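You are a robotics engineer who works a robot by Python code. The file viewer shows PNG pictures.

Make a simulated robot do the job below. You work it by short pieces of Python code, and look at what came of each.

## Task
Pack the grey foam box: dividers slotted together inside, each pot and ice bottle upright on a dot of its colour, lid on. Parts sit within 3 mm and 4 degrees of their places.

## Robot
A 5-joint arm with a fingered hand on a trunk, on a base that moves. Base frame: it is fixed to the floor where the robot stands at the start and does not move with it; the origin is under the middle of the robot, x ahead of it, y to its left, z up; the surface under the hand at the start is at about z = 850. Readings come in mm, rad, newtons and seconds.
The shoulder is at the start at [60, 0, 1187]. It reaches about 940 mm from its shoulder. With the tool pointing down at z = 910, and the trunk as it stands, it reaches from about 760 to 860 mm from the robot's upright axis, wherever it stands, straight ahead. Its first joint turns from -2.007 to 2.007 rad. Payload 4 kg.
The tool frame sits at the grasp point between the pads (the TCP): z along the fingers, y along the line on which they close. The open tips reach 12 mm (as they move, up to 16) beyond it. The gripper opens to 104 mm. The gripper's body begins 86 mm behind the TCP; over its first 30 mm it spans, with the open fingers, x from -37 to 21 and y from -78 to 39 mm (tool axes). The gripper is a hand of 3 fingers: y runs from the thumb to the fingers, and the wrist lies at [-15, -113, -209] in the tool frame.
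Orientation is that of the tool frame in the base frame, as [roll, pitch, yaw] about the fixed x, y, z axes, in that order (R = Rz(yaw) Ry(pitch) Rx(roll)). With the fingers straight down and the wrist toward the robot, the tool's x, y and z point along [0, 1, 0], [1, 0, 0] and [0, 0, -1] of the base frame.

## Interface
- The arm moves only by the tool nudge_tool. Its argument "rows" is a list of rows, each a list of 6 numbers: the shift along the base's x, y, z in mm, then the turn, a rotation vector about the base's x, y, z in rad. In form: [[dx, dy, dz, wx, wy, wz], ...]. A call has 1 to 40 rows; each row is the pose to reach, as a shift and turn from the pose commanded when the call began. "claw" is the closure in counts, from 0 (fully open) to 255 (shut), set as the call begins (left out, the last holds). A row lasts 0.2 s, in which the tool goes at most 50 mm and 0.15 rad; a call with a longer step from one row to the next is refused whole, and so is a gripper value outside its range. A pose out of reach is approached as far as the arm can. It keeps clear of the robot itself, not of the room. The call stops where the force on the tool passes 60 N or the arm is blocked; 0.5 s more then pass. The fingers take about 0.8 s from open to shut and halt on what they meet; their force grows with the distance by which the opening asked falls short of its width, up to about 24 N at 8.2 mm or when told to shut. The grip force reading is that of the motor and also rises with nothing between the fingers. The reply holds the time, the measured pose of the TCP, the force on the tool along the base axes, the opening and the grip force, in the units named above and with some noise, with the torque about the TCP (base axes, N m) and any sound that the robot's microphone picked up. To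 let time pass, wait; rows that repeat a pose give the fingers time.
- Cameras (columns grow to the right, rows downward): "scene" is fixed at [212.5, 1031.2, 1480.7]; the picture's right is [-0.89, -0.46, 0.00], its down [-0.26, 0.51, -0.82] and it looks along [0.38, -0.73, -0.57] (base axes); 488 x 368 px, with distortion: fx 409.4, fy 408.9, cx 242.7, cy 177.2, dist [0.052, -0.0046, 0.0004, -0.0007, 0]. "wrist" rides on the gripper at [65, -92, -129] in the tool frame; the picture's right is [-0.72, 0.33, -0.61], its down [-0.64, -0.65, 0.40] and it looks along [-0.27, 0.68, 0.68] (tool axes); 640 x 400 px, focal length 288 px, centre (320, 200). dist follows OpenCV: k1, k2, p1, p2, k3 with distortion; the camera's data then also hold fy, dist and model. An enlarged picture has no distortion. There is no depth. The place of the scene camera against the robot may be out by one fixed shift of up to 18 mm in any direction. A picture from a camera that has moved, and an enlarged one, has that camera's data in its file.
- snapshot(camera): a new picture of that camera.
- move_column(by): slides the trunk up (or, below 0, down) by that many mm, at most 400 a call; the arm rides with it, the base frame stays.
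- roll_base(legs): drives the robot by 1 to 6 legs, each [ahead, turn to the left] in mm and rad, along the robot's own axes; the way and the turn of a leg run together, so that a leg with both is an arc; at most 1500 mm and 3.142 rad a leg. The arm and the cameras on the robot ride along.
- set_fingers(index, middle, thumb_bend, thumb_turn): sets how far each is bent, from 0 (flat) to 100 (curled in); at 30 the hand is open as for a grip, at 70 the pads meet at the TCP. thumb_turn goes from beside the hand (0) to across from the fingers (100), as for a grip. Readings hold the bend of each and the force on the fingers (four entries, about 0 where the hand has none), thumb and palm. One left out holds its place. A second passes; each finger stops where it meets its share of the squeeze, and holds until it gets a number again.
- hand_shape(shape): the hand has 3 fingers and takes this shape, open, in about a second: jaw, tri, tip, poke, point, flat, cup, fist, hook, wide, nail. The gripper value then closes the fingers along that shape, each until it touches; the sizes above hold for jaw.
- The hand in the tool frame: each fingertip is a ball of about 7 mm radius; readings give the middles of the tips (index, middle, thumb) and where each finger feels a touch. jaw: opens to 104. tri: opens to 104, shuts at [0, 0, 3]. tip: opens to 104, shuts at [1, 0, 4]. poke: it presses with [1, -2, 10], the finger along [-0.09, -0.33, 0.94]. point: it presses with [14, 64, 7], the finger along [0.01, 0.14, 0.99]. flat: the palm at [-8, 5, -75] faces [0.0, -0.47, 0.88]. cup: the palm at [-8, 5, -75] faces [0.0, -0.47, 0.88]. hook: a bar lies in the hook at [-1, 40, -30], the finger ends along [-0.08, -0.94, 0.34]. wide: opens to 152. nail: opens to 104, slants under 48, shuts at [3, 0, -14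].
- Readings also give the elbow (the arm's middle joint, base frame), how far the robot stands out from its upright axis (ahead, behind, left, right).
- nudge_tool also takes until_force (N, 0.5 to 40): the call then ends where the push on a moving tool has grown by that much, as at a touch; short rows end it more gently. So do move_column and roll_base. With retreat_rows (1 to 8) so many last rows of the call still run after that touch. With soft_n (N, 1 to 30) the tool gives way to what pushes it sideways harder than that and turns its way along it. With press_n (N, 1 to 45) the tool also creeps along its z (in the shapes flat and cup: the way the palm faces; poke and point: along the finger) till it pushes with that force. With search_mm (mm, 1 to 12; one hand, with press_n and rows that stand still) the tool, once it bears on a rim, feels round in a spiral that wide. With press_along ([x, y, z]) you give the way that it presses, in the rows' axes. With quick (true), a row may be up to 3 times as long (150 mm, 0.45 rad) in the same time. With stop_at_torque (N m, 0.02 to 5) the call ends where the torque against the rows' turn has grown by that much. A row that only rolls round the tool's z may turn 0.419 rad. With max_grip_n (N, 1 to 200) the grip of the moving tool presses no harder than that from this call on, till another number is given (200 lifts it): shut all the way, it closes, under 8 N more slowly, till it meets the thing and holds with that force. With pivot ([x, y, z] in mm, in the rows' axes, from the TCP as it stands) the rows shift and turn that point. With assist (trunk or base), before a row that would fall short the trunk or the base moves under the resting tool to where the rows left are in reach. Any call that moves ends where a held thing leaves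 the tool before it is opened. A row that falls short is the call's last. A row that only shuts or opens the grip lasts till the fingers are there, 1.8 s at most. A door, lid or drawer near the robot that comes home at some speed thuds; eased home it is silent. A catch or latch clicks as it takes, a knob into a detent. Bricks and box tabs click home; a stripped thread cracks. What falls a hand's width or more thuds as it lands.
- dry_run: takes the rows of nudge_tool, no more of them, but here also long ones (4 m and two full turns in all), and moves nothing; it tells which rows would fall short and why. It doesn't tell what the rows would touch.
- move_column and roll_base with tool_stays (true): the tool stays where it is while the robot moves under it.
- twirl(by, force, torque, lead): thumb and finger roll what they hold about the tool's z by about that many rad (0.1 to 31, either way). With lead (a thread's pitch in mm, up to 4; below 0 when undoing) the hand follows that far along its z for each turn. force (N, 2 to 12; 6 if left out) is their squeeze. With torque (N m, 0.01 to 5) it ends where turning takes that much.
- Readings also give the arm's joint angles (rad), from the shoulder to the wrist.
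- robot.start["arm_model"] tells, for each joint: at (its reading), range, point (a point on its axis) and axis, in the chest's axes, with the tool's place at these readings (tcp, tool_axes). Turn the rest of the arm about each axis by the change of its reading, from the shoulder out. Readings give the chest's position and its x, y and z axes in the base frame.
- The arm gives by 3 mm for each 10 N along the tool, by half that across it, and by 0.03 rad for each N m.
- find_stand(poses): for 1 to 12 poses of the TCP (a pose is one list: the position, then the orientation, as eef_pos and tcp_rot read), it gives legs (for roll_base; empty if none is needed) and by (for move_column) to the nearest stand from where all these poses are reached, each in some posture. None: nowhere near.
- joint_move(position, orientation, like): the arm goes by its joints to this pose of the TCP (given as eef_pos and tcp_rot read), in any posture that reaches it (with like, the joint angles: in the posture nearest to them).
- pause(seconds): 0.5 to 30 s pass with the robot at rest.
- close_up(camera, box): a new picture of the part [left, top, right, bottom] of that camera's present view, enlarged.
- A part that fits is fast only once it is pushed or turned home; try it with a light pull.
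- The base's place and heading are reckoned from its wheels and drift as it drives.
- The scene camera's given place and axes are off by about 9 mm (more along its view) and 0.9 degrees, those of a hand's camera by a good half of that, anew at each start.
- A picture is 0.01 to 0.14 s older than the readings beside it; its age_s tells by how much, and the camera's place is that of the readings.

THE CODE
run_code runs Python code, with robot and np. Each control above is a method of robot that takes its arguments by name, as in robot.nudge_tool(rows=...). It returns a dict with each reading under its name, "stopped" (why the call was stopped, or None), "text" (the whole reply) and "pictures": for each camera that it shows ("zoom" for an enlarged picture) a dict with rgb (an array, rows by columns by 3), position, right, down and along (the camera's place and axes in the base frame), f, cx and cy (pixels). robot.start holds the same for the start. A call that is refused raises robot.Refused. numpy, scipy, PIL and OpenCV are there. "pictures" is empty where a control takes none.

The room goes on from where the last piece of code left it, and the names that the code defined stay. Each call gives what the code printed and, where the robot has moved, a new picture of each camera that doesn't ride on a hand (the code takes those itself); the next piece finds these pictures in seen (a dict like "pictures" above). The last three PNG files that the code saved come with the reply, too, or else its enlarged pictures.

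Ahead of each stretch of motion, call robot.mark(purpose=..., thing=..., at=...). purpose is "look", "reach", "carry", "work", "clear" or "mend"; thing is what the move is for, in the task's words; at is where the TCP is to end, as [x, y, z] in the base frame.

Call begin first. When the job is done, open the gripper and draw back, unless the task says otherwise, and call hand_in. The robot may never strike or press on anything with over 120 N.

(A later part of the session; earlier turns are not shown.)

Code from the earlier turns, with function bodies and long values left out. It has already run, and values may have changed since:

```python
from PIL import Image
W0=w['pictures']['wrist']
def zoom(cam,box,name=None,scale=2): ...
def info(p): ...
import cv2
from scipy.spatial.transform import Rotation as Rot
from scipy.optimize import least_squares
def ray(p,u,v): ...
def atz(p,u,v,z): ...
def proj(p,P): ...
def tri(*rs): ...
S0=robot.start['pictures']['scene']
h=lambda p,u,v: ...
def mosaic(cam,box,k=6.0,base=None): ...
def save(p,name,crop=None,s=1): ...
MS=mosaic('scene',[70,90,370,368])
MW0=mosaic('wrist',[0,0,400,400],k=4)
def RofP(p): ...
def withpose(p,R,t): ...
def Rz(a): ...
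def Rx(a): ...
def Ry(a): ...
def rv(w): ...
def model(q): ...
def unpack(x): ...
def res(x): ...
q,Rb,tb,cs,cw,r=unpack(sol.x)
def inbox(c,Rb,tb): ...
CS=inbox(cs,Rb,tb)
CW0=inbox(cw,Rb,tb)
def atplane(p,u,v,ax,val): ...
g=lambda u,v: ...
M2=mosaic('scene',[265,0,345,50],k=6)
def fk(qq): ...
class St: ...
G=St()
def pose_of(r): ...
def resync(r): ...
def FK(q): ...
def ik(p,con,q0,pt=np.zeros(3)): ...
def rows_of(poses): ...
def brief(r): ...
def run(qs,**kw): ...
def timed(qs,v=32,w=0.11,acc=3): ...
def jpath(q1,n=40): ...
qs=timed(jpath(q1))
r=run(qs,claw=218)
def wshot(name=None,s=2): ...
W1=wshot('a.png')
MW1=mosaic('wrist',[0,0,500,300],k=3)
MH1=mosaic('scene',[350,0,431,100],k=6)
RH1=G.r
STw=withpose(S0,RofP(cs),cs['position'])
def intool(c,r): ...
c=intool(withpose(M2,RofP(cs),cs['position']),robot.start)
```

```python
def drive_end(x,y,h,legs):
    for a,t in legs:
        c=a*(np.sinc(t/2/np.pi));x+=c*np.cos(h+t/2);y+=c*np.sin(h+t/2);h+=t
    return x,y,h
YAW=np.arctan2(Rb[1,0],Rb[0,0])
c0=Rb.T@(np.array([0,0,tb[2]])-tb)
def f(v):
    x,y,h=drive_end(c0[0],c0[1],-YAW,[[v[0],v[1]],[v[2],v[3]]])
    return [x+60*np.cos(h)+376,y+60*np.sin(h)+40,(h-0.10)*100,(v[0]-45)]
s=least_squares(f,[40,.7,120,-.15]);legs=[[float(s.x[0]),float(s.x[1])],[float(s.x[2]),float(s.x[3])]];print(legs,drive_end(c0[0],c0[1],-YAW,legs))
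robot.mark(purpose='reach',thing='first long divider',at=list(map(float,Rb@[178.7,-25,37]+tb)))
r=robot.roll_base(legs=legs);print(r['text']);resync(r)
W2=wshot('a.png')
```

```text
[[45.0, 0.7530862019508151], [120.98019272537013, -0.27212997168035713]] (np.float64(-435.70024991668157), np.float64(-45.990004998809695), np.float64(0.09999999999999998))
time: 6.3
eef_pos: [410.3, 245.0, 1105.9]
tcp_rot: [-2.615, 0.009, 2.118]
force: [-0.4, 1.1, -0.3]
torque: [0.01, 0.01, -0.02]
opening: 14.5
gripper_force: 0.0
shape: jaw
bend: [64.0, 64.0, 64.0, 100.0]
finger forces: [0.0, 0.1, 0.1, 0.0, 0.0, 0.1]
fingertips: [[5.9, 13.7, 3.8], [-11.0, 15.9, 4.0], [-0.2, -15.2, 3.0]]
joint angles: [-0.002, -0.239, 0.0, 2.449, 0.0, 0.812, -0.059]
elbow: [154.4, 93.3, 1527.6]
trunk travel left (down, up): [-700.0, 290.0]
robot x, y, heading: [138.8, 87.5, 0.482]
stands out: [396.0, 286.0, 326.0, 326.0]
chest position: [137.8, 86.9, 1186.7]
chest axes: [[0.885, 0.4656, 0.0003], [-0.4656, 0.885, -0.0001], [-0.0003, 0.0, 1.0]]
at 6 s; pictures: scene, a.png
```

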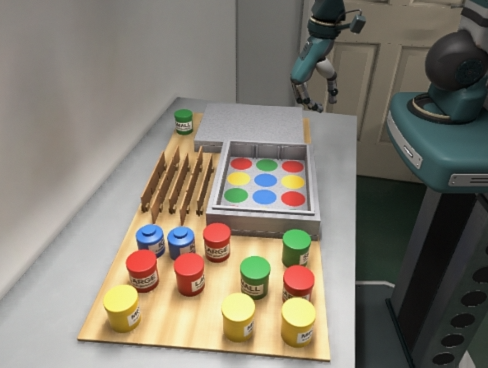

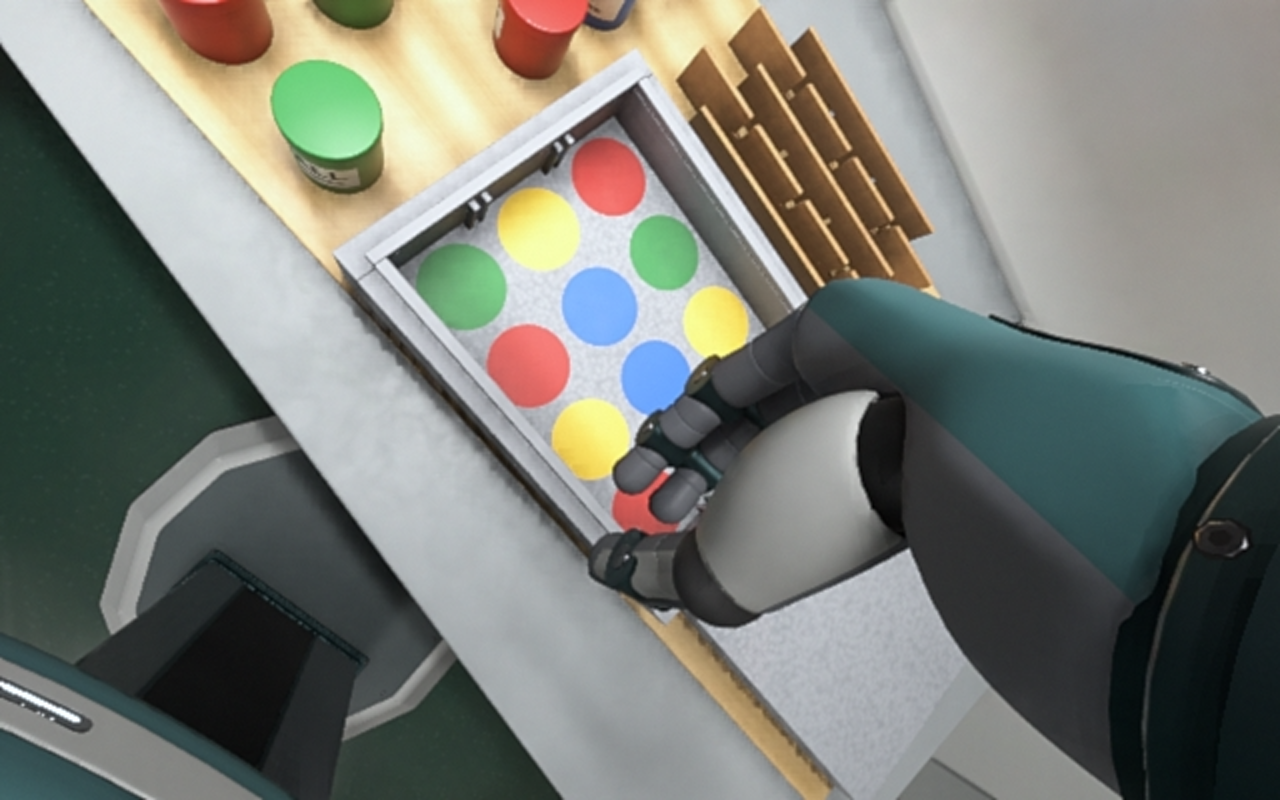

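```python
from scipy.ndimage import map_coordinates,gaussian_filter
MW2=mosaic('wrist',[100,0,500,340],k=3);G.views.append((MW2,G.r))
D=dict(ox=119.2,oy=153.1,hw=59.1,hf=17.8,lx=107.2,ly=140.9,hl=66.7,ix=100.1,iy=133.4,pitch=67.45,rd=28.6,d0=146.8,dp=31.85,dy=-0.5,dL=131.,dS=98.2,dh=47,dt=1.9,lcx=54.7,lcy=-294,lyaw=0.,lh=37.9)
def seg(a,b,step=6,trim=3):
    a=np.array(a,float);b=np.array(b,float);L=np.linalg.norm(b-a);return [(a,b,u) for u in np.arange(trim,L-trim+1e-6,step)/L]
def box_samples(D,rack=(0,1,2,3,4),lid=True,dots=True,grid=(),pots=()):
    """points and tangents on the model's edges; the count doesn't depend on D"""
    P=[];T=[]
    def line(a,b,n):
        a=np.array(a,float);b=np.array(b,float);u=np.linspace(.04,.96,n)[:,None];P.append(a+(b-a)*u);T.append(np.tile((b-a)/np.linalg.norm(b-a),(n,1)))
    def rect(x,y,z,c=(0,0),yaw=0,n=30):
        C=[np.r_[c,0]+Rz(yaw)@[sx*x,sy*y,z] for sx,sy in ((1,1),(-1,1),(-1,-1),(1,-1))]
        for i in range(4): line(C[i],C[(i+1)%4],n)
    def circ(c,r,n=30):
        a=np.linspace(0,2*np.pi,n,endpoint=False);P.append(np.array(c)+r*np.c_[np.cos(a),np.sin(a),0*a]);T.append(np.c_[-np.sin(a),np.cos(a),0*a])
    rect(D['ox'],D['oy'],D['hw']);rect(D['lx'],D['ly'],D['hl']);rect(D['ix'],D['iy'],D['hl'])
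    if dots:
        for i in range(3):
            for j in range(4): circ([(i-1)*D['pitch'],(j-1.5)*D['pitch'],D['hf']],D['rd'])
    for k in rack:
        for s in (-1,1):
            x=D['d0']+k*D['dp']+s*D['dt']
            if k%2:
                for j in range(4): line([x,(j-1.5)*67.4-27,D['dh']],[x,(j-1.5)*67.4+27,D['dh']],6)
            else: line([x,-96,D['dh']],[x,96,D['dh']],20)
    if lid: rect(D['oy'],D['ox'],D['lh'],(D['lcx'],D['lcy']),D['lyaw'])
    return np.vstack(P),np.vstack(T)
def solids(D,rack=(0,1,2,3,4),lid=True,longs=(),shorts=()):
    B=[]
    for x,y,z in ((D['ox'],D['oy'],D['hw']),(D['lx'],D['ly'],D['hl'])):
        B+=[([D['ix'],-y,0],[x,y,z]),([-x,-y,0],[-D['ix'],y,z]),([-x,D['iy'],0],[x,y,z]),([-x,-y,0],[x,-D['iy'],z])]
    for k in rack:
        x=D['d0']+k*D['dp'];L=132 if k%2 else 98;B.append(([x-2,-L,0],[x+2,L,47]))
    for x in longs: B.append(([x-2,-132,18],[x+2,132,65]))
    for y in shorts: B.append(([-98,y-2,18],[98,y+2,65]))
    if lid: B.append(([D['lcx']-153,D['lcy']-119,0],[D['lcx']+153,D['lcy']+119,D['lh']]))
    return B
def visible(o,P,B,shrink=0.7,cyl=()):
    ok=np.ones(len(P),bool);d=o-P;d[np.abs(d)<1e-9]=1e-9
    for lo,hi in B:
        lo=np.array(lo,float)+shrink;hi=np.array(hi,float)-shrink
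        t1=(lo-P)/d;t2=(hi-P)/d;tn=np.minimum(t1,t2).max(1);tf=np.maximum(t1,t2).min(1)
        ok&=~((tn<tf)&(tf>0)&(tn<1))
    for (x,y,z0,z1,r) in cyl:
        e=P[:,:2]-[x,y];a=(d[:,:2]**2).sum(1);b=(e*d[:,:2]).sum(1);c=(e**2).sum(1)-r*r;disc=b*b-a*c
        sq=np.sqrt(np.maximum(disc,0));ta=(-b-sq)/a;tb_=(-b+sq)/a
        tz0=(z0-P[:,2])/d[:,2];tz1=(z1-P[:,2])/d[:,2]
        tn=np.maximum(ta,np.minimum(tz0,tz1));tf=np.minimum(tb_,np.maximum(tz0,tz1))
        ok&=~((disc>0)&(tn<tf)&(tf>0)&(tn<1))
    return ok
def nominal_cam(p,r):
    return intool(p,r)
def handmask(p,r):
    """True where the hand covers a wrist picture"""
    k=p['f']/288.3;m=np.zeros(p['rgb'].shape[:2],np.uint8);c=intool(p,r)
    tf=lambda uv:np.array([[(u-320)*k+p['cx'],(v-200)*k+p['cy']] for u,v in uv]).astype(np.int32)
    cv2.fillPoly(m,[tf([(392,150),(405,135),(450,133),(520,155),(640,195),(640,400),(540,400),(480,345),(450,285),(365,320),(330,295),(340,245),(370,205)])],1)
    for tip,mid,base,rad in zip(r['fingertips'],([8,10,-36],[-11,10,-36],[0,-10,-22]),([8,31,-78],[-11,31,-78],[0,-33,-52]),(13,13,14)):
        tip=np.array(tip);base=np.array(base,float);mid=(tip+base)/2+[0,np.sign(base[1])*8,0]
        for a,b in ((tip,mid),(mid,base)):
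            for u in np.linspace(0,1,8):
                X=a+(b-a)*u;uv=proj(c,X)[0];cv2.circle(m,(int(uv[0]),int(uv[1])),int(p['f']*rad/((X-c['position'])@c['along'])*1.15),1,-1)
    return m>0
def prep(p,sig=0.8):
    if 'g' not in p: p['g']=gaussian_filter(p['rgb'].astype(np.float32),(sig,sig,0))
    return p['g']
def search(img,c,P,T,win,mask=None,thr=3.0):
    uv=proj(c,P);t=proj(c,P+T*0.5)-uv;t/=np.linalg.norm(t,axis=1,keepdims=True)+1e-9;n=np.c_[-t[:,1],t[:,0]]
    Hh,Ww=img.shape[:2];ok=(uv[:,0]>win+3)&(uv[:,0]<Ww-win-4)&(uv[:,1]>win+3)&(uv[:,1]<Hh-win-4)&((P-c['position'])@c['along']>10)
    if mask is not None: ok[ok]&=~mask[uv[ok,1].astype(int),uv[ok,0].astype(int)]
    s=np.arange(-win-1,win+1.01,0.5);prof=0
    for a in (-2,-1,0,1,2):
        X=uv[:,None,:]+n[:,None,:]*s[None,:,None]+t[:,None,:]*a
        prof=prof+np.stack([map_coordinates(img[...,ch],[X[...,1],X[...,0]],order=1,mode='nearest') for ch in range(3)],-1)/5
    g=np.linalg.norm(prof[:,2:]-prof[:,:-2],axis=-1);ss=s[1:-1]
    gw=g*np.exp(-0.5*(ss/(win*0.9))**2);loc=np.zeros_like(g,bool);loc[:,1:-1]=(g[:,1:-1]>=g[:,:-2])&(g[:,1:-1]>=g[:,2:])
    i=np.clip(np.argmax(gw*loc,1),1,g.shape[1]-2);ar=np.arange(len(P))
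    a,b,cc=g[ar,i-1],g[ar,i],g[ar,i+1];off=ss[i]+0.5*np.clip(0.5*(a-cc)/np.minimum(a-2*b+cc,-1e-6),-1,1)
    ok&=(b>thr)&loc[ar,i]
    return ok,uv+n*off[:,None],n
def overlay(p,c,P,name,ok=None,crop=None,s=1,col=(255,0,255)):
    im=p['rgb']
    if crop: im=im[crop[1]:crop[3],crop[0]:crop[2]]
    im=cv2.resize(im,None,fx=s,fy=s,interpolation=cv2.INTER_CUBIC).copy()
    uv=proj(c,P);uv=(uv-(crop[:2] if crop else 0)+.5)*s-.5
    for i,(u,v) in enumerate(uv):
        if (ok is None or ok[i]) and abs(u)<9000 and abs(v)<9000: cv2.circle(im,(int(u*16),int(v*16)),20,col,-1,cv2.LINE_AA,4)
    Image.fromarray(im).save(name)
def perturb(c,x):
    R=RofP(c);return withpose(c,R@rv(np.array(x[:3])/300),c['position']+R@x[3:6])
def pnp(c,pts):
    X=np.array([a for a,b in pts],float);U=np.array([b for a,b in pts],float)
    s=least_squares(lambda x:np.r_[(proj(perturb(c,x),X)-U).ravel(),x*0.02],np.zeros(6));return perturb(c,s.x),np.abs(s.fun[:-6]).max()
def track(p,c,P,T,vis,mask=None,wins=(12,7,4,3),prior=0.02):
    img=prep(p);c0=c;x=np.zeros(6)
    for w in wins:
        ok,uv,n=search(img,c,P,T,w,mask);ok&=vis
        s=least_squares(lambda x:np.r_[((proj(perturb(c0,x),P[ok])-uv[ok])*n[ok]).sum(1),x*prior],x,loss='cauchy',f_scale=max(0.6,w/5));x=s.x;c=perturb(c0,x)
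    e=s.fun[:-6];return c,ok,(int(ok.sum()),round(float(np.median(np.abs(e))),2))
POT0={'R1':(87.6,209.6),'R2':(213.6,295.3),'R3':(125.9,296.3),'R4':(-71.6,308.2),'G1':(-69.3,213.3),'G2':(6,292.4),'Y1':(223.2,379.2),'Y2':(27.9,379.3),'Y3':(-69.6,379.4),'G3':(258.3,-288.1),'B1':(225,203),'B2':(160,205)}
CYL0=[(x,y,0,62,29) for x,y in POT0.values()]
P,T=box_samples(D);B=solids(D)
cams=[CS,CW0,inbox(MW1,Rb,tb),inbox(MW2,Rb,tb)];pics=[MS,MW0,MW1,MW2]
masks=[None,handmask(MW0,robot.start),handmask(MW1,RH1),handmask(MW2,G.r)]
pt=D['pitch'];tom=lambda u,v:((u/2-100)*3,(v/2)*3)
cams[3],e=pnp(cams[3],[([pt,1.5*pt,17.8],tom(609,177)),([0,1.5*pt,17.8],tom(538,229)),([-pt,.5*pt,17.8],tom(528,366)),([pt,.5*pt,17.8],tom(664,252)),([-119,153,59],tom(334,251)),([119,153,59],tom(637,50)),([274,98,47],tom(810,29)),([274,-98,47],tom(932,233))]);print(e)
cams[2],e=pnp(cams[2],[([0,-1.5*pt,17.8],(831,47)),([-119,-153,59],(866,287)),([-119,-153,0],(833,327)),([-107,-141,66.7],(853,236)),([-98.3,-175,37.9],(911,288)),([207.7,-413,37.9],(1424,46)),([-119,153,0],(205,0))][:6]);print(e)
for i in range(4):
    vis=visible(cams[i]['position'],P,B,cyl=CYL0)
    cams[i],ok,st=track(pics[i],cams[i],P,T,vis,masks[i],wins=(7,5,3));print(i,st,cams[i]['position'])
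    if i>1: overlay(pics[i],cams[i],P,'ab'[i-2]+'.png',ok)
```

```text
2.5317775136545606
2.7417740049670556
0 (960, 0.37) [-13.92 795.87 624.13]
1 (476, 0.48) [-141.53 -171.76  458.88]
2 (230, 0.2) [-288.1  -112.61  415.37]
3 (601, 0.36) [-145.76   59.43  414.75]
at 6 s; pictures: a.png, b.png
```

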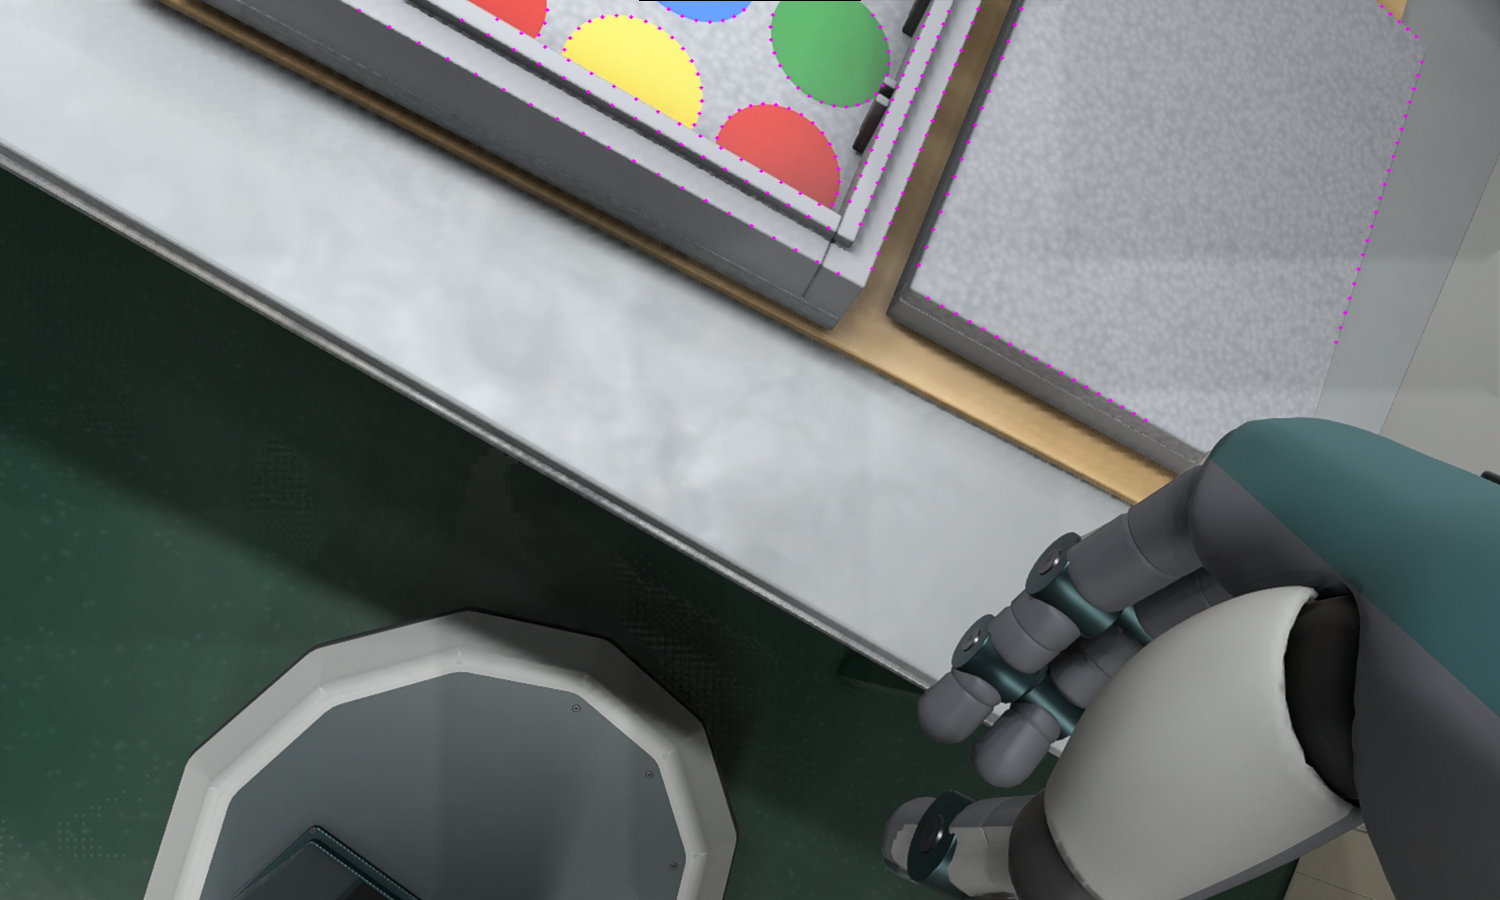

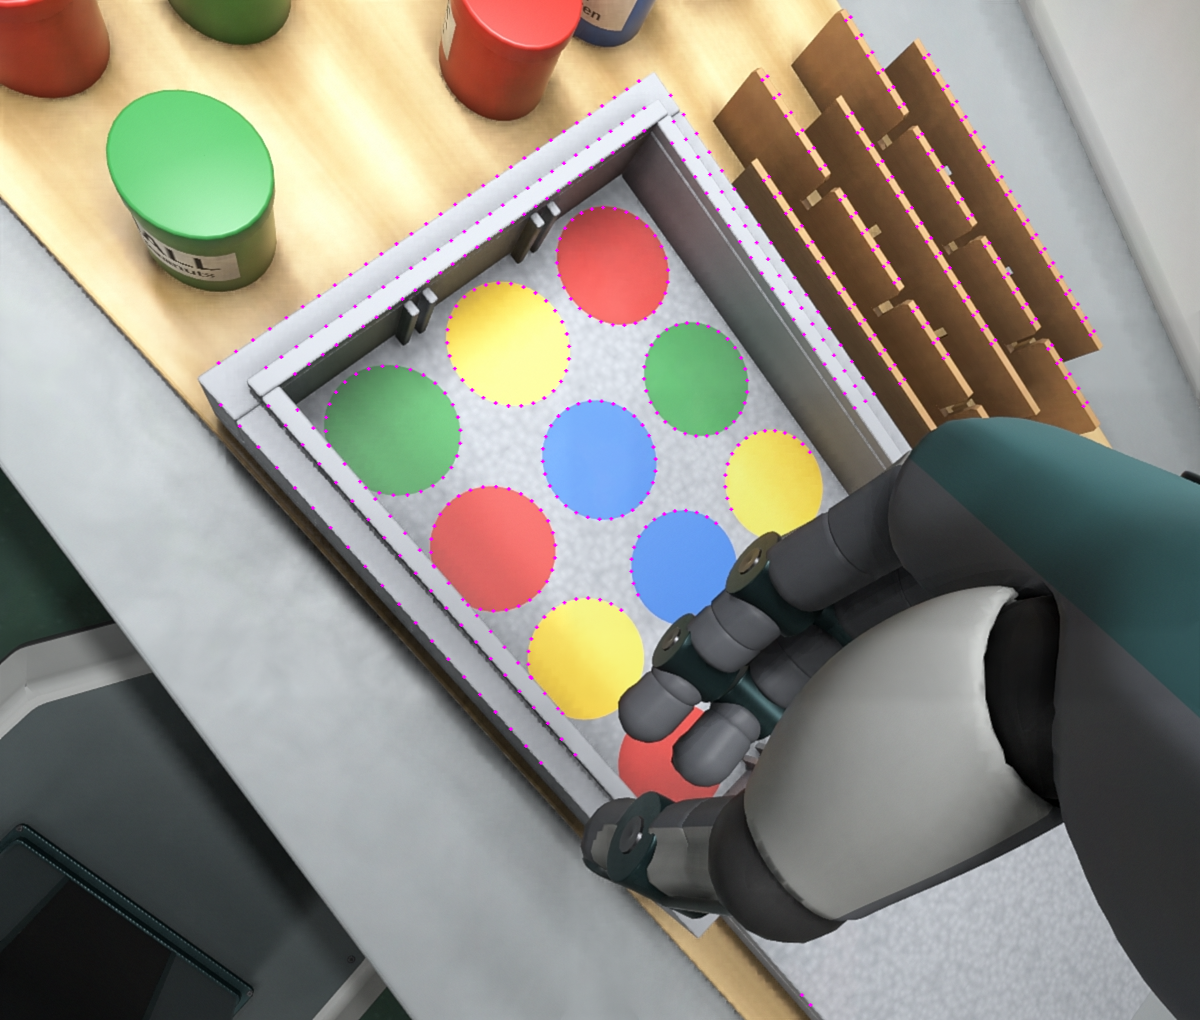

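```python
def refine(D,cams,pics,masks,free,it=2):
    D=dict(D);cams=list(cams)
    for _ in range(it):
        P,T=box_samples(D);B=solids(D);obs=[]
        for c,p,m in zip(cams,pics,masks):
            ok,uv,n=search(prep(p),c,P,T,3,m);ok&=visible(c['position'],P,B,cyl=CYL0);obs.append((ok,uv[ok],n[ok]))
        def f(x):
            D2=dict(D)
            for k,v in zip(free,x): D2[k]=D[k]+v*(0.01 if k=='lyaw' else 1)
            P=box_samples(D2)[0];y=x[len(free):].reshape(-1,6)
            return np.concatenate([((proj(perturb(c,yy),P[ok])-uv)*n).sum(1) for c,yy,(ok,uv,n) in zip(cams,y,obs)]+[x*0.02])
        s=least_squares(f,np.zeros(len(free)+6*len(cams)),loss='cauchy',f_scale=0.6)
        for k,v in zip(free,s.x): D[k]+=v*(0.01 if k=='lyaw' else 1)
        cams=[perturb(c,yy) for c,yy in zip(cams,s.x[len(free):].reshape(-1,6))]
    print(np.median(np.abs(s.fun)));return D,cams
D,cams=refine(D,cams,pics,masks,['ox','oy','hw','lx','ly','hl','ix','iy','rd','d0','dp','dh','dt','lcx','lcy','lyaw','lh'])
print({k:round(float(v),3) for k,v in D.items()});print([c['position'] for c in cams])
CS=cams[0]
MT=mosaic('wrist',[280,210,386,310],k=6);save(MT,'a.png',s=2)
c=intool(MT,G.r);print(c['position'],proj(c,np.array(G.r['fingertips']))*2,[7*c['f']*2/((np.array(t)-c['position'])@c['along']) for t in G.r['fingertips']])
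```

```text
0.18068642801045878
{'ox': 118.766, 'oy': 152.489, 'hw': 58.559, 'hf': 17.8, 'lx': 106.718, 'ly': 140.553, 'hl': 66.412, 'ix': 99.36, 'iy': 132.969, 'pitch': 67.45, 'rd': 28.662, 'd0': 146.099, 'dp': 31.726, 'dy': -0.5, 'dL': 131.0, 'dS': 98.2, 'dh': 46.729, 'dt': 2.03, 'lcx': 54.613, 'lcy': -292.667, 'lyaw': 0.002, 'lh': 37.894}
[array([-13.68, 792.81, 620.23]), array([-141.2 , -170.75,  456.35]), array([-287.09, -112.37,  413.12]), array([-144.9 ,   59.25,  413.27])]
[  64.83  -92.39 -128.8 ] [[397.84 307.47]
 [639.99 470.32]
 [290.36 844.08]] [np.float64(135.78393101802268), np.float64(131.23828768238485), np.float64(151.64424371333183)]
at 6 s; pictures: a.png
```

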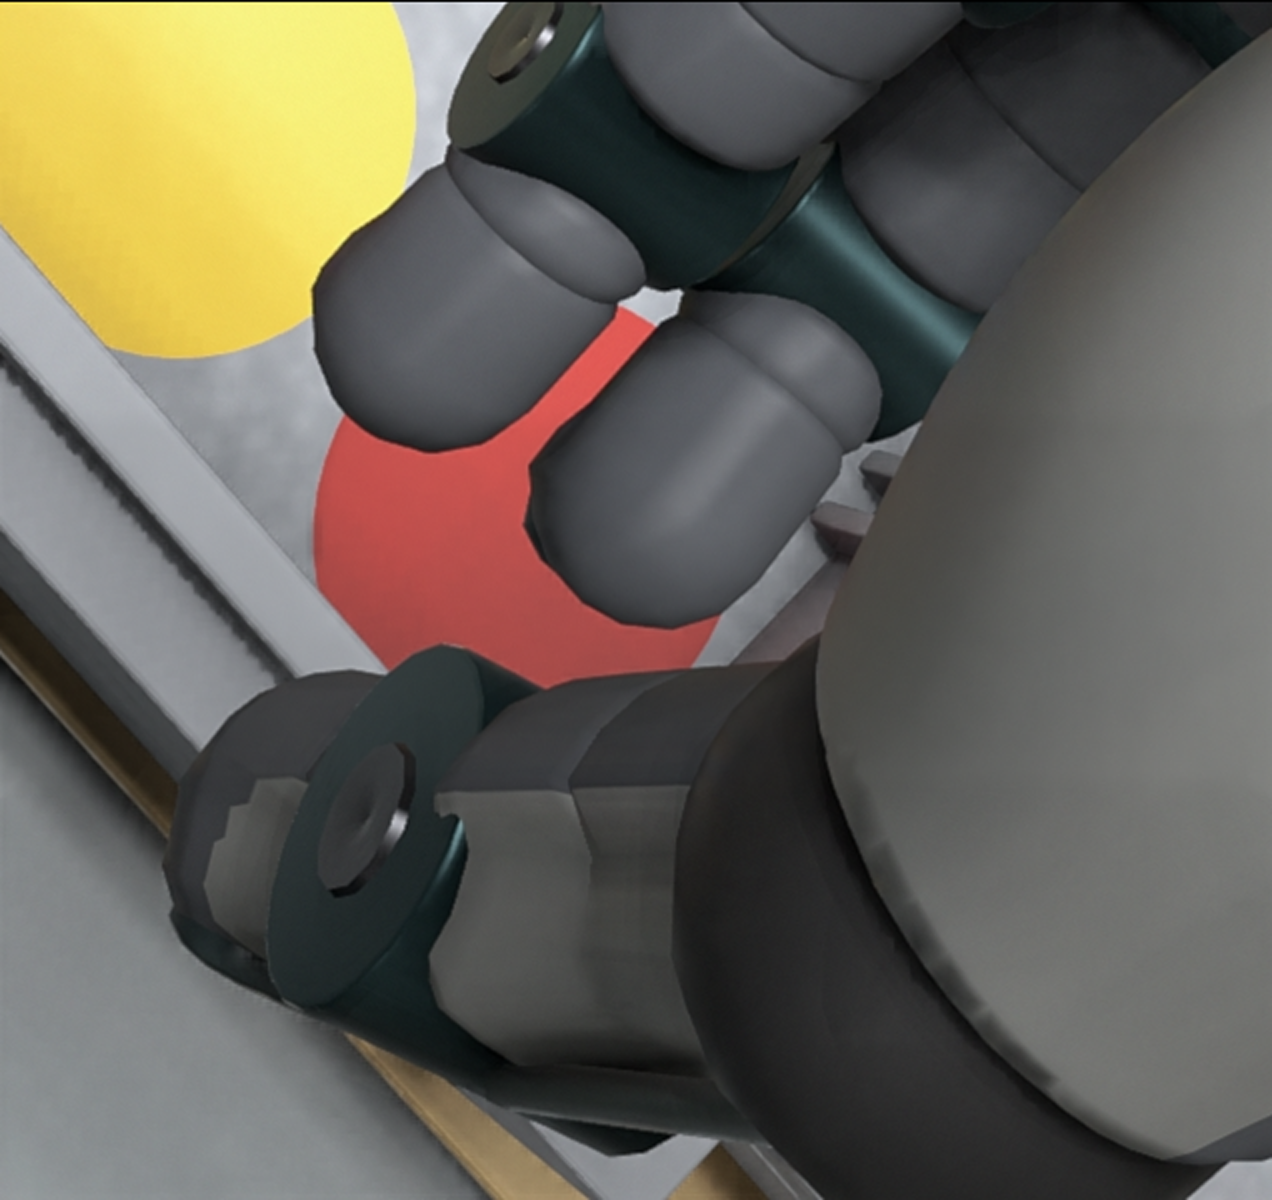

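```python
ms=[intool(p,r) for p,r in ((W0,robot.start),(W1,RH1),(W2,G.r))]
print([m['position'] for m in ms],[Rot.from_matrix(RofP(m)).as_rotvec()*100 for m in ms])
MNT_t=np.mean([m['position'] for m in ms],0);MNT_R=Rot.from_matrix([RofP(m) for m in ms]).mean().as_matrix()
def toolpose(p):
    R=RofP(p)@MNT_R.T;return np.array(p['position'])-R@MNT_t,R
VIEWS=[dict(tool=toolpose(p),cam=c,stand=s) for p,c,s in ((MW0,cams[1],0),(MW1,cams[2],0),(MW2,cams[3],1))]
TIPOBS=[(np.array(t),((u/2-MT['cx'])/MT['f'],(v/2-MT['cy'])/MT['f'])) for t,(u,v) in zip(G.r['fingertips'],[(440,322),(660,498),(335,835)])]
G.stand=1
def calib(verbose=True):
    ns=max(v['stand'] for v in VIEWS)+1
    def parts(x): return MNT_R@rv(x[:3]/300),MNT_t+x[3:6],1+x[6]/300,x[7],x[8:].reshape(ns,3)
    def f(x,show=False):
        HR,Ht,sc,z,st=parts(x);e=[x[:3]/300/0.006,x[3:6]/3,[x[6]/6]]
        for X,(a,b) in TIPOBS:
            Y=HR.T@(X-Ht);e.append((Y[:2]-np.array([a,b])*Y[2])/0.8)
        for v in VIEWS:
            s=st[v['stand']];Rb_=Rz(s[2]/300);tb_=np.r_[s[:2],z];c=v['cam']
            Rt=Rb_@RofP(c)@HR.T;pt=Rb_@(c['position']*sc)+tb_-Rt@Ht
            dp=pt-v['tool'][0];dr=Rot.from_matrix(Rt@v['tool'][1].T).as_rotvec();w=v.get('w',1)
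            e+=[w*dp/0.5,w*dr/0.002]
            if show: print(v['stand'],dp,dr*1000)
        e.append(((st-[526,290,114])/200).ravel())
        return np.concatenate(e)
    s=least_squares(f,np.r_[np.zeros(7),855,np.tile([526,290,114],ns)],loss='soft_l1')
    G.HR,G.Ht,G.sc,z,st=parts(s.x);G.st=st;G.z=z
    G.Rb=Rz(st[G.stand][2]/300);G.tb=np.r_[st[G.stand][:2],z]
    if verbose:
        f(s.x,True);print('mount',s.x[:3]/300*57.3,s.x[3:6],'scale',round(G.sc,4),'z',round(z,2),'stands',st[:,:2],np.degrees(st[:,2]/300))
calib()
def B2W(P): return G.Rb@(np.array(P,float)*G.sc)+G.tb
def W2B(P): return G.Rb.T@(np.array(P,float)-G.tb)/G.sc
def camB(p):
    t,R=toolpose(p);return withpose(p,G.Rb.T@R@G.HR,W2B(t+R@G.Ht))
print('axis',W2B(G.Cp+G.CR@[60,0,0]))
```

```text
[array([  64.57,  -93.54, -129.48]), array([  63.72,  -93.49, -128.29]), array([  64.83,  -92.39, -128.8 ])] [array([-67.77,  83.46, 234.55]), array([-67.79,  83.27, 234.59]), array([-67.73,  83.67, 234.71])]
0 [ 0.01 -0.12 -0.36] [-0.37  0.09  0.89]
0 [-0.01  0.12  0.05] [-0.72 -2.24 -0.36]
1 [ 0.   -0.    0.28] [ 0.1  2.4 -0. ]
mount [ 0.35 -0.09 -0.3 ] [ 2.82 -2.25 -1.5 ] scale 1.0332 z 838.92 stands [[523.32 299.66]
 [522.53 295.14]] [22.15 22.11]
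axis [-363.06  -40.98  336.61]
at 6 s; pictures: none, as the robot has not moved
```

```python
EX,EY,EZ=np.eye(3)
def slerp(a,b,u):
    a=np.array(a,float);b=np.array(b,float);w=np.cross(a,b);n=np.linalg.norm(w)
    return a if n<1e-9 else rv(w/n*np.arctan2(n,a@b)*u)@a
def curve(pts,blend=25,step=4):
    """polyline with rounded corners, densely sampled"""
    pts=[np.array(p,float) for p in pts];out=[pts[0]]
    def lin(a,b):
        n=max(1,int(np.linalg.norm(b-a)/step));out.extend([a+(b-a)*u for u in np.linspace(0,1,n+1)[1:]])
    for i in range(1,len(pts)-1):
        a,b,c=pts[i-1:i+2];bl=blend[i-1] if hasattr(blend,'__len__') else blend
        la,lc=np.linalg.norm(a-b),np.linalg.norm(c-b)
        p0=b+(a-b)/la*min(bl,la*(1 if i==1 else .5));p1=b+(c-b)/lc*min(bl,lc*(1 if i==len(pts)-2 else .5))
        lin(out[-1],p0);out.extend([(1-u)**2*p0+2*u*(1-u)*b+u*u*p1 for u in np.linspace(0,1,14)[1:]])
    lin(out[-1],pts[-1]);return np.array(out)
def path(pts,tv,wv,pt=np.zeros(3),blend=25,turn=(0,1),q0=None):
    """tool point pt follows the world points; tool vector tv swings to world vector wv in the share turn of the way"""
    q=(G.q if q0 is None else q0).copy();p0,R0=FK(q);pt=np.array(pt,float);tv=np.array(tv,float)
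    C=curve([p0+R0@pt]+list(pts),blend);s=np.r_[0,np.cumsum(np.linalg.norm(np.diff(C,axis=0),axis=1))];s/=max(s[-1],1e-9)
    w0=R0@tv;qs=[q];worst=0
    for P_,u in zip(C[1:],s[1:]):
        k=np.clip((u-turn[0])/(turn[1]-turn[0]),0,1);k=k*k*(3-2*k)
        q,e,ea=ik(P_,[(tv,slerp(w0,wv,k))],q,pt);worst=max(worst,e,ea*300);qs.append(q)
    if worst>0.3: print('WARNING ik error',worst)
    return qs
def check(qs):
    d=robot.dry_run(rows=rows_of([FK(q) for q in qs]));print(len(qs),'rows:',d['text'].split('\n')[0]);return not d.get('would fall short')
tgt=B2W([D['d0']+D['dp'],-25,47+70]);print(tgt)
qs=timed(path([tgt],EZ,-EZ));print(qs[-1]);
if check(qs):
    r=run(qs)
W3=wshot('a.png')
```

```text
[702.47 340.37 959.81]
[ 0.09  0.6   0.    1.97  0.   -0.07 -0.  ]
13 rows: every row is in reach
t 9.2 stopped None | pos [704.2, 340.6, 961.1] cmd [702.5 340.4 959.8] | F [0.5, 0.6, 0.0] T [-0.01, 0.03, 0.04] | open 14.5 grip 0.0 [0.1, 0.1, 0.0, 0.1, 0.0, 0.0] | q [0.096, 0.595, 0.0, 1.969, 0.0, -0.065, -0.007] {"joints allow a turn about the tool's z of": [0.0, 0.0]}
at 9 s; pictures: scene, a.png
```

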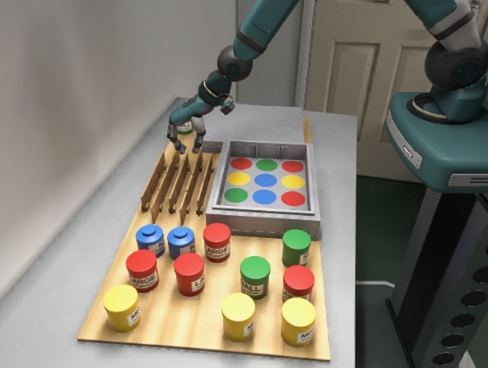

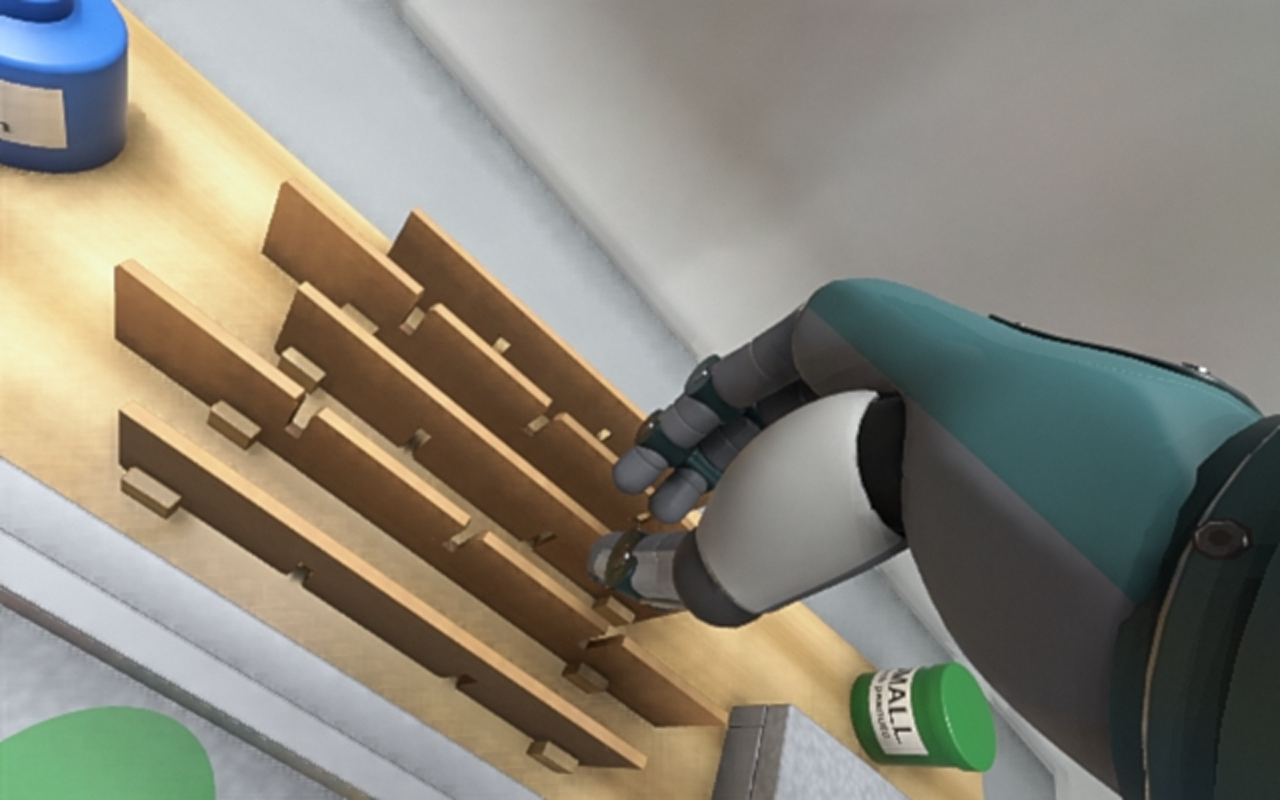

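```python
DV=dict(L=131.6,S=97.8,h=46.7,t=2.0,sw=2.85,sz=23.2,ch=3.6,cw=1.8)
def div_edges(kind,DV=DV):
    h,t,sw,sz,ch,cw=[DV[k] for k in ('h','t','sw','sz','ch','cw')];pt=D['pitch'];segs=[];B=[]
    if kind=='L':
        L=DV['L'];e=[-L,-pt-sw,-pt+sw,-sw,sw,pt-sw,pt+sw,L];segs.append(((-L+3,0),(L-3,0),30));B.append(([-t,-L,0],[t,L,sz]))
        for a,b in zip(e[::2],e[1::2]): segs.append(((a+4,h),(b-4,h),8));B.append(([-t,a,0],[t,b,h]))
        for y in e[1:-1]: segs.append(((y,sz+2),(y,h-ch-1.5),4))
        for y in (-L,L): segs.append(((y,3),(y,h-ch-2),12))
    else:
        L=DV['S'];e=[-L,-pt/2-sw,-pt/2+sw,pt/2-sw,pt/2+sw,L];segs.append(((-L+3,h),(L-3,h),30));B.append(([-t,-L,h-sz],[t,L,h]))
        for a,b in zip(e[::2],e[1::2]): segs.append(((a+4,0),(b-4,0),8));B.append(([-t,a,0],[t,b,h]))
        for y in e[1:-1]: segs.append(((y,ch+1.5),(y,h-sz-2),4))
        for y in (-L,L): segs.append(((y,ch+2),(y,h-3),12))
    P=[];T=[]
    for x in (-t,t):
        for a,b,n in segs:
            a=np.r_[x,a];b=np.r_[x,b];P.append(a+(b-a)*np.linspace(0,1,n)[:,None]);T.append(np.tile((b-a)/np.linalg.norm(b-a),(n,1)))
    return np.vstack(P),np.vstack(T),B
G.rack=[0,1,2,3,4];G.longs=[];G.shorts=[];G.lid=True;G.cyl=dict(zip(POT0,CYL0));G.dots=True
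def rackx(k): return D['d0']+k*D['dp']
def world_model(DV=DV,dys=None):
    P,T=box_samples(D,rack=(),lid=G.lid,dots=G.dots);Ps=[P];Ts=[T];B=solids(D,rack=(),lid=G.lid)
    for k in G.rack:
        p,t,b=div_edges('L' if k%2 else 'S',DV);o=np.array([rackx(k),D['dy'],0]);keep=(p[:,2]>0.1)
        Ps.append(p[keep]+o);Ts.append(t[keep]);B+=[(lo+o,hi+o) for lo,hi in b]
    for k in range(5):
        for y in (-82,82): B.append(([rackx(k)-7.5,y-10.5,0],[rackx(k)+7.5,y+10.5,12.5]))
    for x in G.longs:
        p,t,b=div_edges('L');o=np.array([x,0,D['hf']]);B+=[(lo+o,hi+o) for lo,hi in b]
    for y in G.shorts: B.append(([-98,y-2,18],[98,y+2,64.6]))
    return np.vstack(Ps),np.vstack(Ts),B
def locate(p,r=None,c=None,wins=(14,8,4,3),extra=None,show=None,s=1):
    P,T,B=world_model();c=c or camB(p);m=handmask(p,r or G.r) if p.get('cam','wrist')=='wrist' else np.zeros(p['rgb'].shape[:2],bool)
    if extra is not None: m=m|extra
    vis=visible(c['position'],P,B,cyl=G.cyl.values());c,ok,st=track(p,c,P,T,vis,m,wins)
    print('locate',st,c['position'])
    if show: overlay(p,c,P,show,ok,s=s)
    return c
MW3=mosaic('wrist',[0,60,520,400],k=2.5)
tom=lambda u,v:((u/2)*2.5,(v/2-60)*2.5)
c=camB(MW3);print(c['position'])
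c,e=pnp(c,[([rackx(0),98,46.7],tom(126,406)),([rackx(0),-98,46.7],tom(643,762)),([rackx(1),130,46.7],tom(126,263)),([rackx(3),130,46.7],tom(289,183)),([rackx(4),98,46.7],tom(416,211)),([rackx(2),98,46.7],tom(303,286)),([207.1,-173.7,37.9],tom(793,706))]);print(e)
c3=locate(MW3,c=c,wins=(7,4,3),show='a.png')
VIEWS.append(dict(tool=toolpose(MW3),cam=c3,stand=1));calib()
```

```text
[ 86.63  40.13 244.75]
2.695993516167732
locate (480, 0.31) [ 87.3   40.13 236.34]
0 [ 0.1  -0.16  0.26] [-0.56  0.65  0.92]
0 [-0.1   0.16  0.  ] [-0.83 -1.68 -0.26]
1 [0.78 0.13 0.21] [-0.24  2.85 -0.88]
1 [-0.78 -0.13 -0.83] [ 0.52 -1.2   0.79]
mount [ 0.37 -0.07 -0.28] [  7.52  -9.01 -10.85] scale 1.0009 z 863.63 stands [[514.62 297.56]
 [514.93 298.7 ]] [22.14 22.05]
at 9 s; pictures: a.png
```

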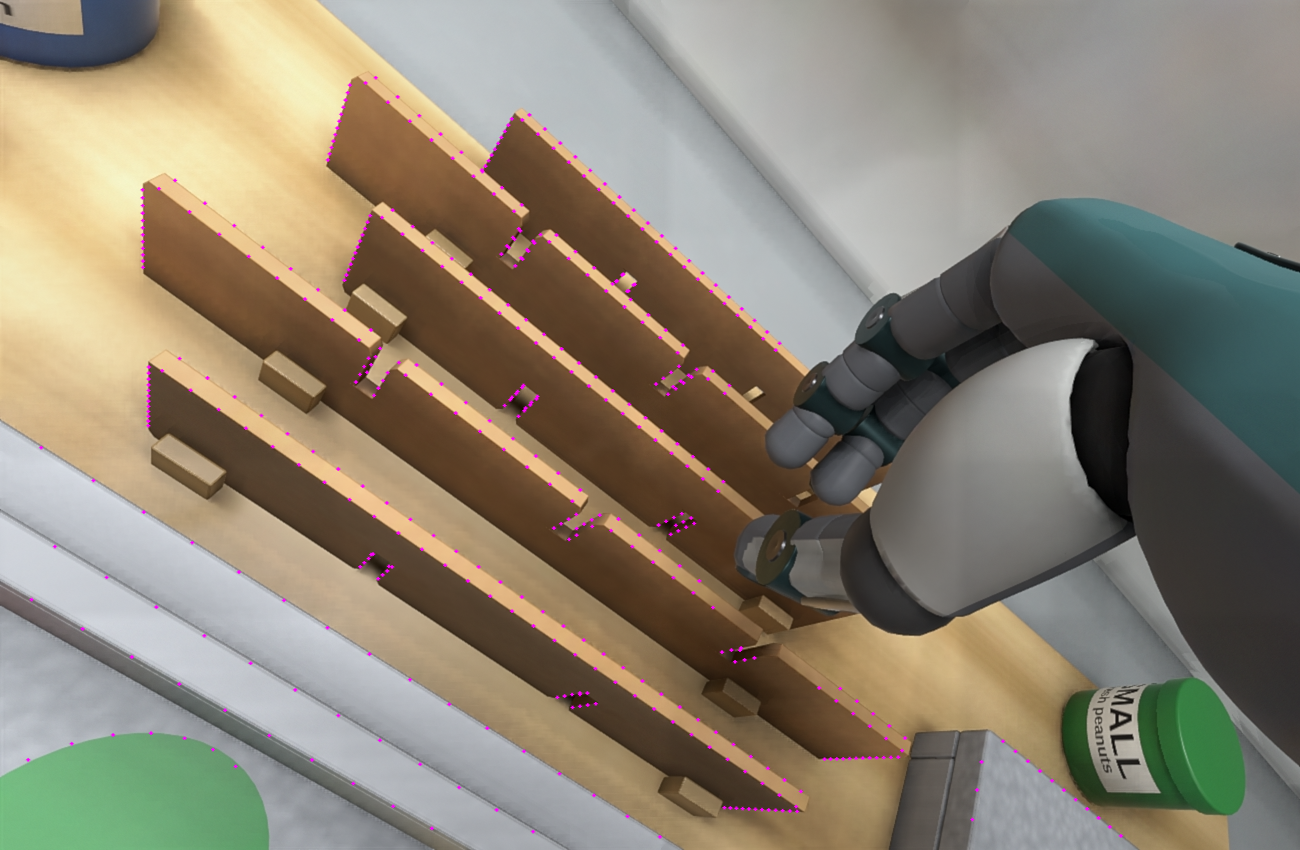

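```python
def smosaic(Pb,half=(40,30),k=6):
    """enlarged scene picture round a point of the box frame, with the calibrated pose"""
    u,v=proj(withpose(S0,RofP(CS),CS['position']),np.array(Pb,float))[0]
    l=float(np.clip(u-half[0],0,488-2*half[0]));t=float(np.clip(v-half[1],0,368-2*half[1]))
    M=mosaic('scene',[l,t,l+2*half[0],t+2*half[1]],k);return withpose(M,RofP(CS),CS['position'])
def tipsB(r=None,tool=None):
    r=r or G.r;p,R=tool or pose_of(r);return np.array([W2B(p+R@np.array(t)) for t in r['fingertips']])
tb_=tipsB();print(tb_,pose_of(G.r)[0],toolpose(MW3)[0])
M=smosaic(tb_.mean(0));overlay(M,M,tb_,'a.png',s=3)
```

```text
[[204.59 -26.16  93.51]
 [206.96 -43.02  93.37]
 [175.79 -32.55  94.44]] [704.2 340.6 961.1] [703.56 341.35 961.39]
at 9 s; pictures: a.png
```

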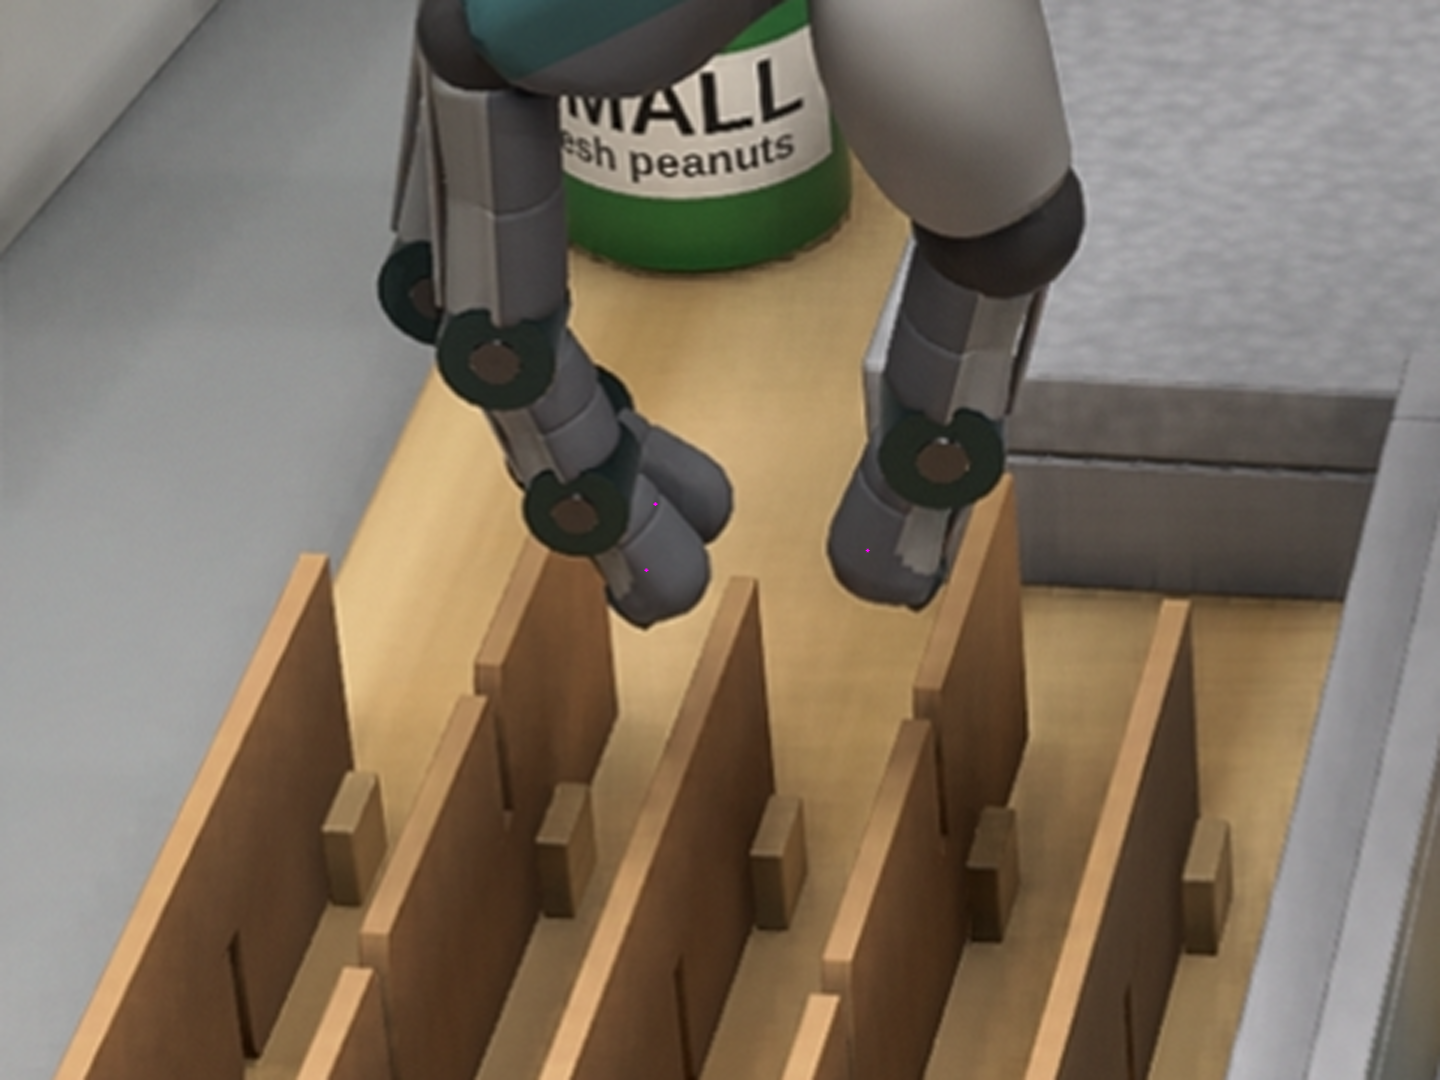

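```python
def mean_tool(p,r):
    a,b=toolpose(p),pose_of(r);return (a[0]+b[0])/2,Rot.from_matrix([a[1],b[1]]).mean().as_matrix()
for v,p,r in zip(VIEWS,(MW0,MW1,MW2,MW3),(robot.start,RH1,G.views[-1][1],G.r)): v['tool']=mean_tool(p,r)
SOBS=[(1,VIEWS[3]['tool'],np.array(t),ray(M,(u+.5)/3-.5,(v+.5)/3-.5)) for t,(u,v) in zip(G.r['fingertips'],[(660,572),(683,497),(880,550)])]
def calib(verbose=True):
    ns=max(v['stand'] for v in VIEWS)+1
    def parts(x): return MNT_R@rv(x[:3]/300),MNT_t+x[3:6],1+x[6]/300,x[7],x[8:].reshape(ns,3)
    def f(x,show=False):
        HR,Ht,sc,z,st=parts(x);e=[x[:3]/300/0.008,x[3:6]/4,[x[6]/6]]
        for X,(a,b) in TIPOBS:
            Y=HR.T@(X-Ht);e.append((Y[:2]-np.array([a,b])*Y[2])/0.8)
            if show: print('tip',e[-1]*.8)
        for k,(p,R),X,(o,d) in SOBS:
            s=st[k];Y=Rz(s[2]/300).T@(p+R@X-np.r_[s[:2],z])/sc-o;e.append((Y-d*(Y@d))/0.8)
            if show: print('scene',e[-1]*.8)
        for v in VIEWS:
            s=st[v['stand']];Rb_=Rz(s[2]/300);tb_=np.r_[s[:2],z];c=v['cam']
            Rt=Rb_@RofP(c)@HR.T;pt=Rb_@(c['position']*sc)+tb_-Rt@Ht
            dp=pt-v['tool'][0];dr=Rot.from_matrix(Rt@v['tool'][1].T).as_rotvec();w=v.get('w',1)
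            e+=[w*dp/0.7,w*dr/0.002]
            if show and (verbose>1 or v['stand']==G.stand): print(v['stand'],dp,dr*1000)
        e.append(((st-[526,290,114])/200).ravel())
        return np.concatenate(e)
    s=least_squares(f,np.r_[np.zeros(7),855,np.tile([526,290,114],ns)],loss='soft_l1',f_scale=2)
    G.HR,G.Ht,G.sc,z,st=parts(s.x);G.st=st;G.z=z
    G.Rb=Rz(st[G.stand][2]/300);G.tb=np.r_[st[G.stand][:2],z]
    if verbose:
        f(s.x,True);print('mount',s.x[:3]/300*57.3,s.x[3:6],'scale',round(G.sc,4),'z',round(z,2),'stands',st[:,:2],np.degrees(st[:,2]/300))
calib(2)
print(tipsB(tool=VIEWS[3]['tool']),'axis',W2B(G.Cp+G.CR@[60,0,0]),rackx(1))
for X,(a,b),(k,tool,X2,sr) in zip(G.r['fingertips'],[t[1] for t in TIPOBS],SOBS):
    d=RofP(c3)@[a,b,1];print(tri((c3['position'],d/np.linalg.norm(d)),sr))
```

```text
tip [-0.6   1.01]
tip [-0.44 -0.32]
tip [-0.22 -0.03]
scene [ 0.09 -0.39  0.65]
scene [ 1.89  0.64 -0.24]
scene [-0.09 -0.26  0.38]
0 [ 0.13 -0.04  0.72] [-1.09  0.65  0.59]
0 [-0.13  0.04  0.33] [-1.17 -1.03 -0.51]
1 [1.74 0.28 0.47] [ 0.38  2.47 -0.98]
1 [-0.18 -0.   -1.14] [ 0.67 -1.54  0.91]
mount [ 0.35 -0.07 -0.24] [  6.88  -7.8  -10.  ] scale 1.0037 z 861.65 stands [[516.53 297.54]
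 [516.98 298.13]] [22.07 22.04]
[[202.2  -24.3   95.38]
 [204.56 -41.11  95.24]
 [173.47 -30.67  96.29]] axis [-369.66  -47.53  323.86] 177.82503745983072
(array([202.29, -23.71,  95.18]), [np.float64(0.3806417647571522), np.float64(0.3806417647571597)])
(array([202.33, -40.17,  96.56]), [np.float64(0.10845581959358036), np.float64(0.10845581959351741)])
(array([173.46, -30.77,  95.53]), [np.float64(0.23353179857617637), np.float64(0.23353179857617748)])
at 9 s; pictures: none, as the robot has not moved
```

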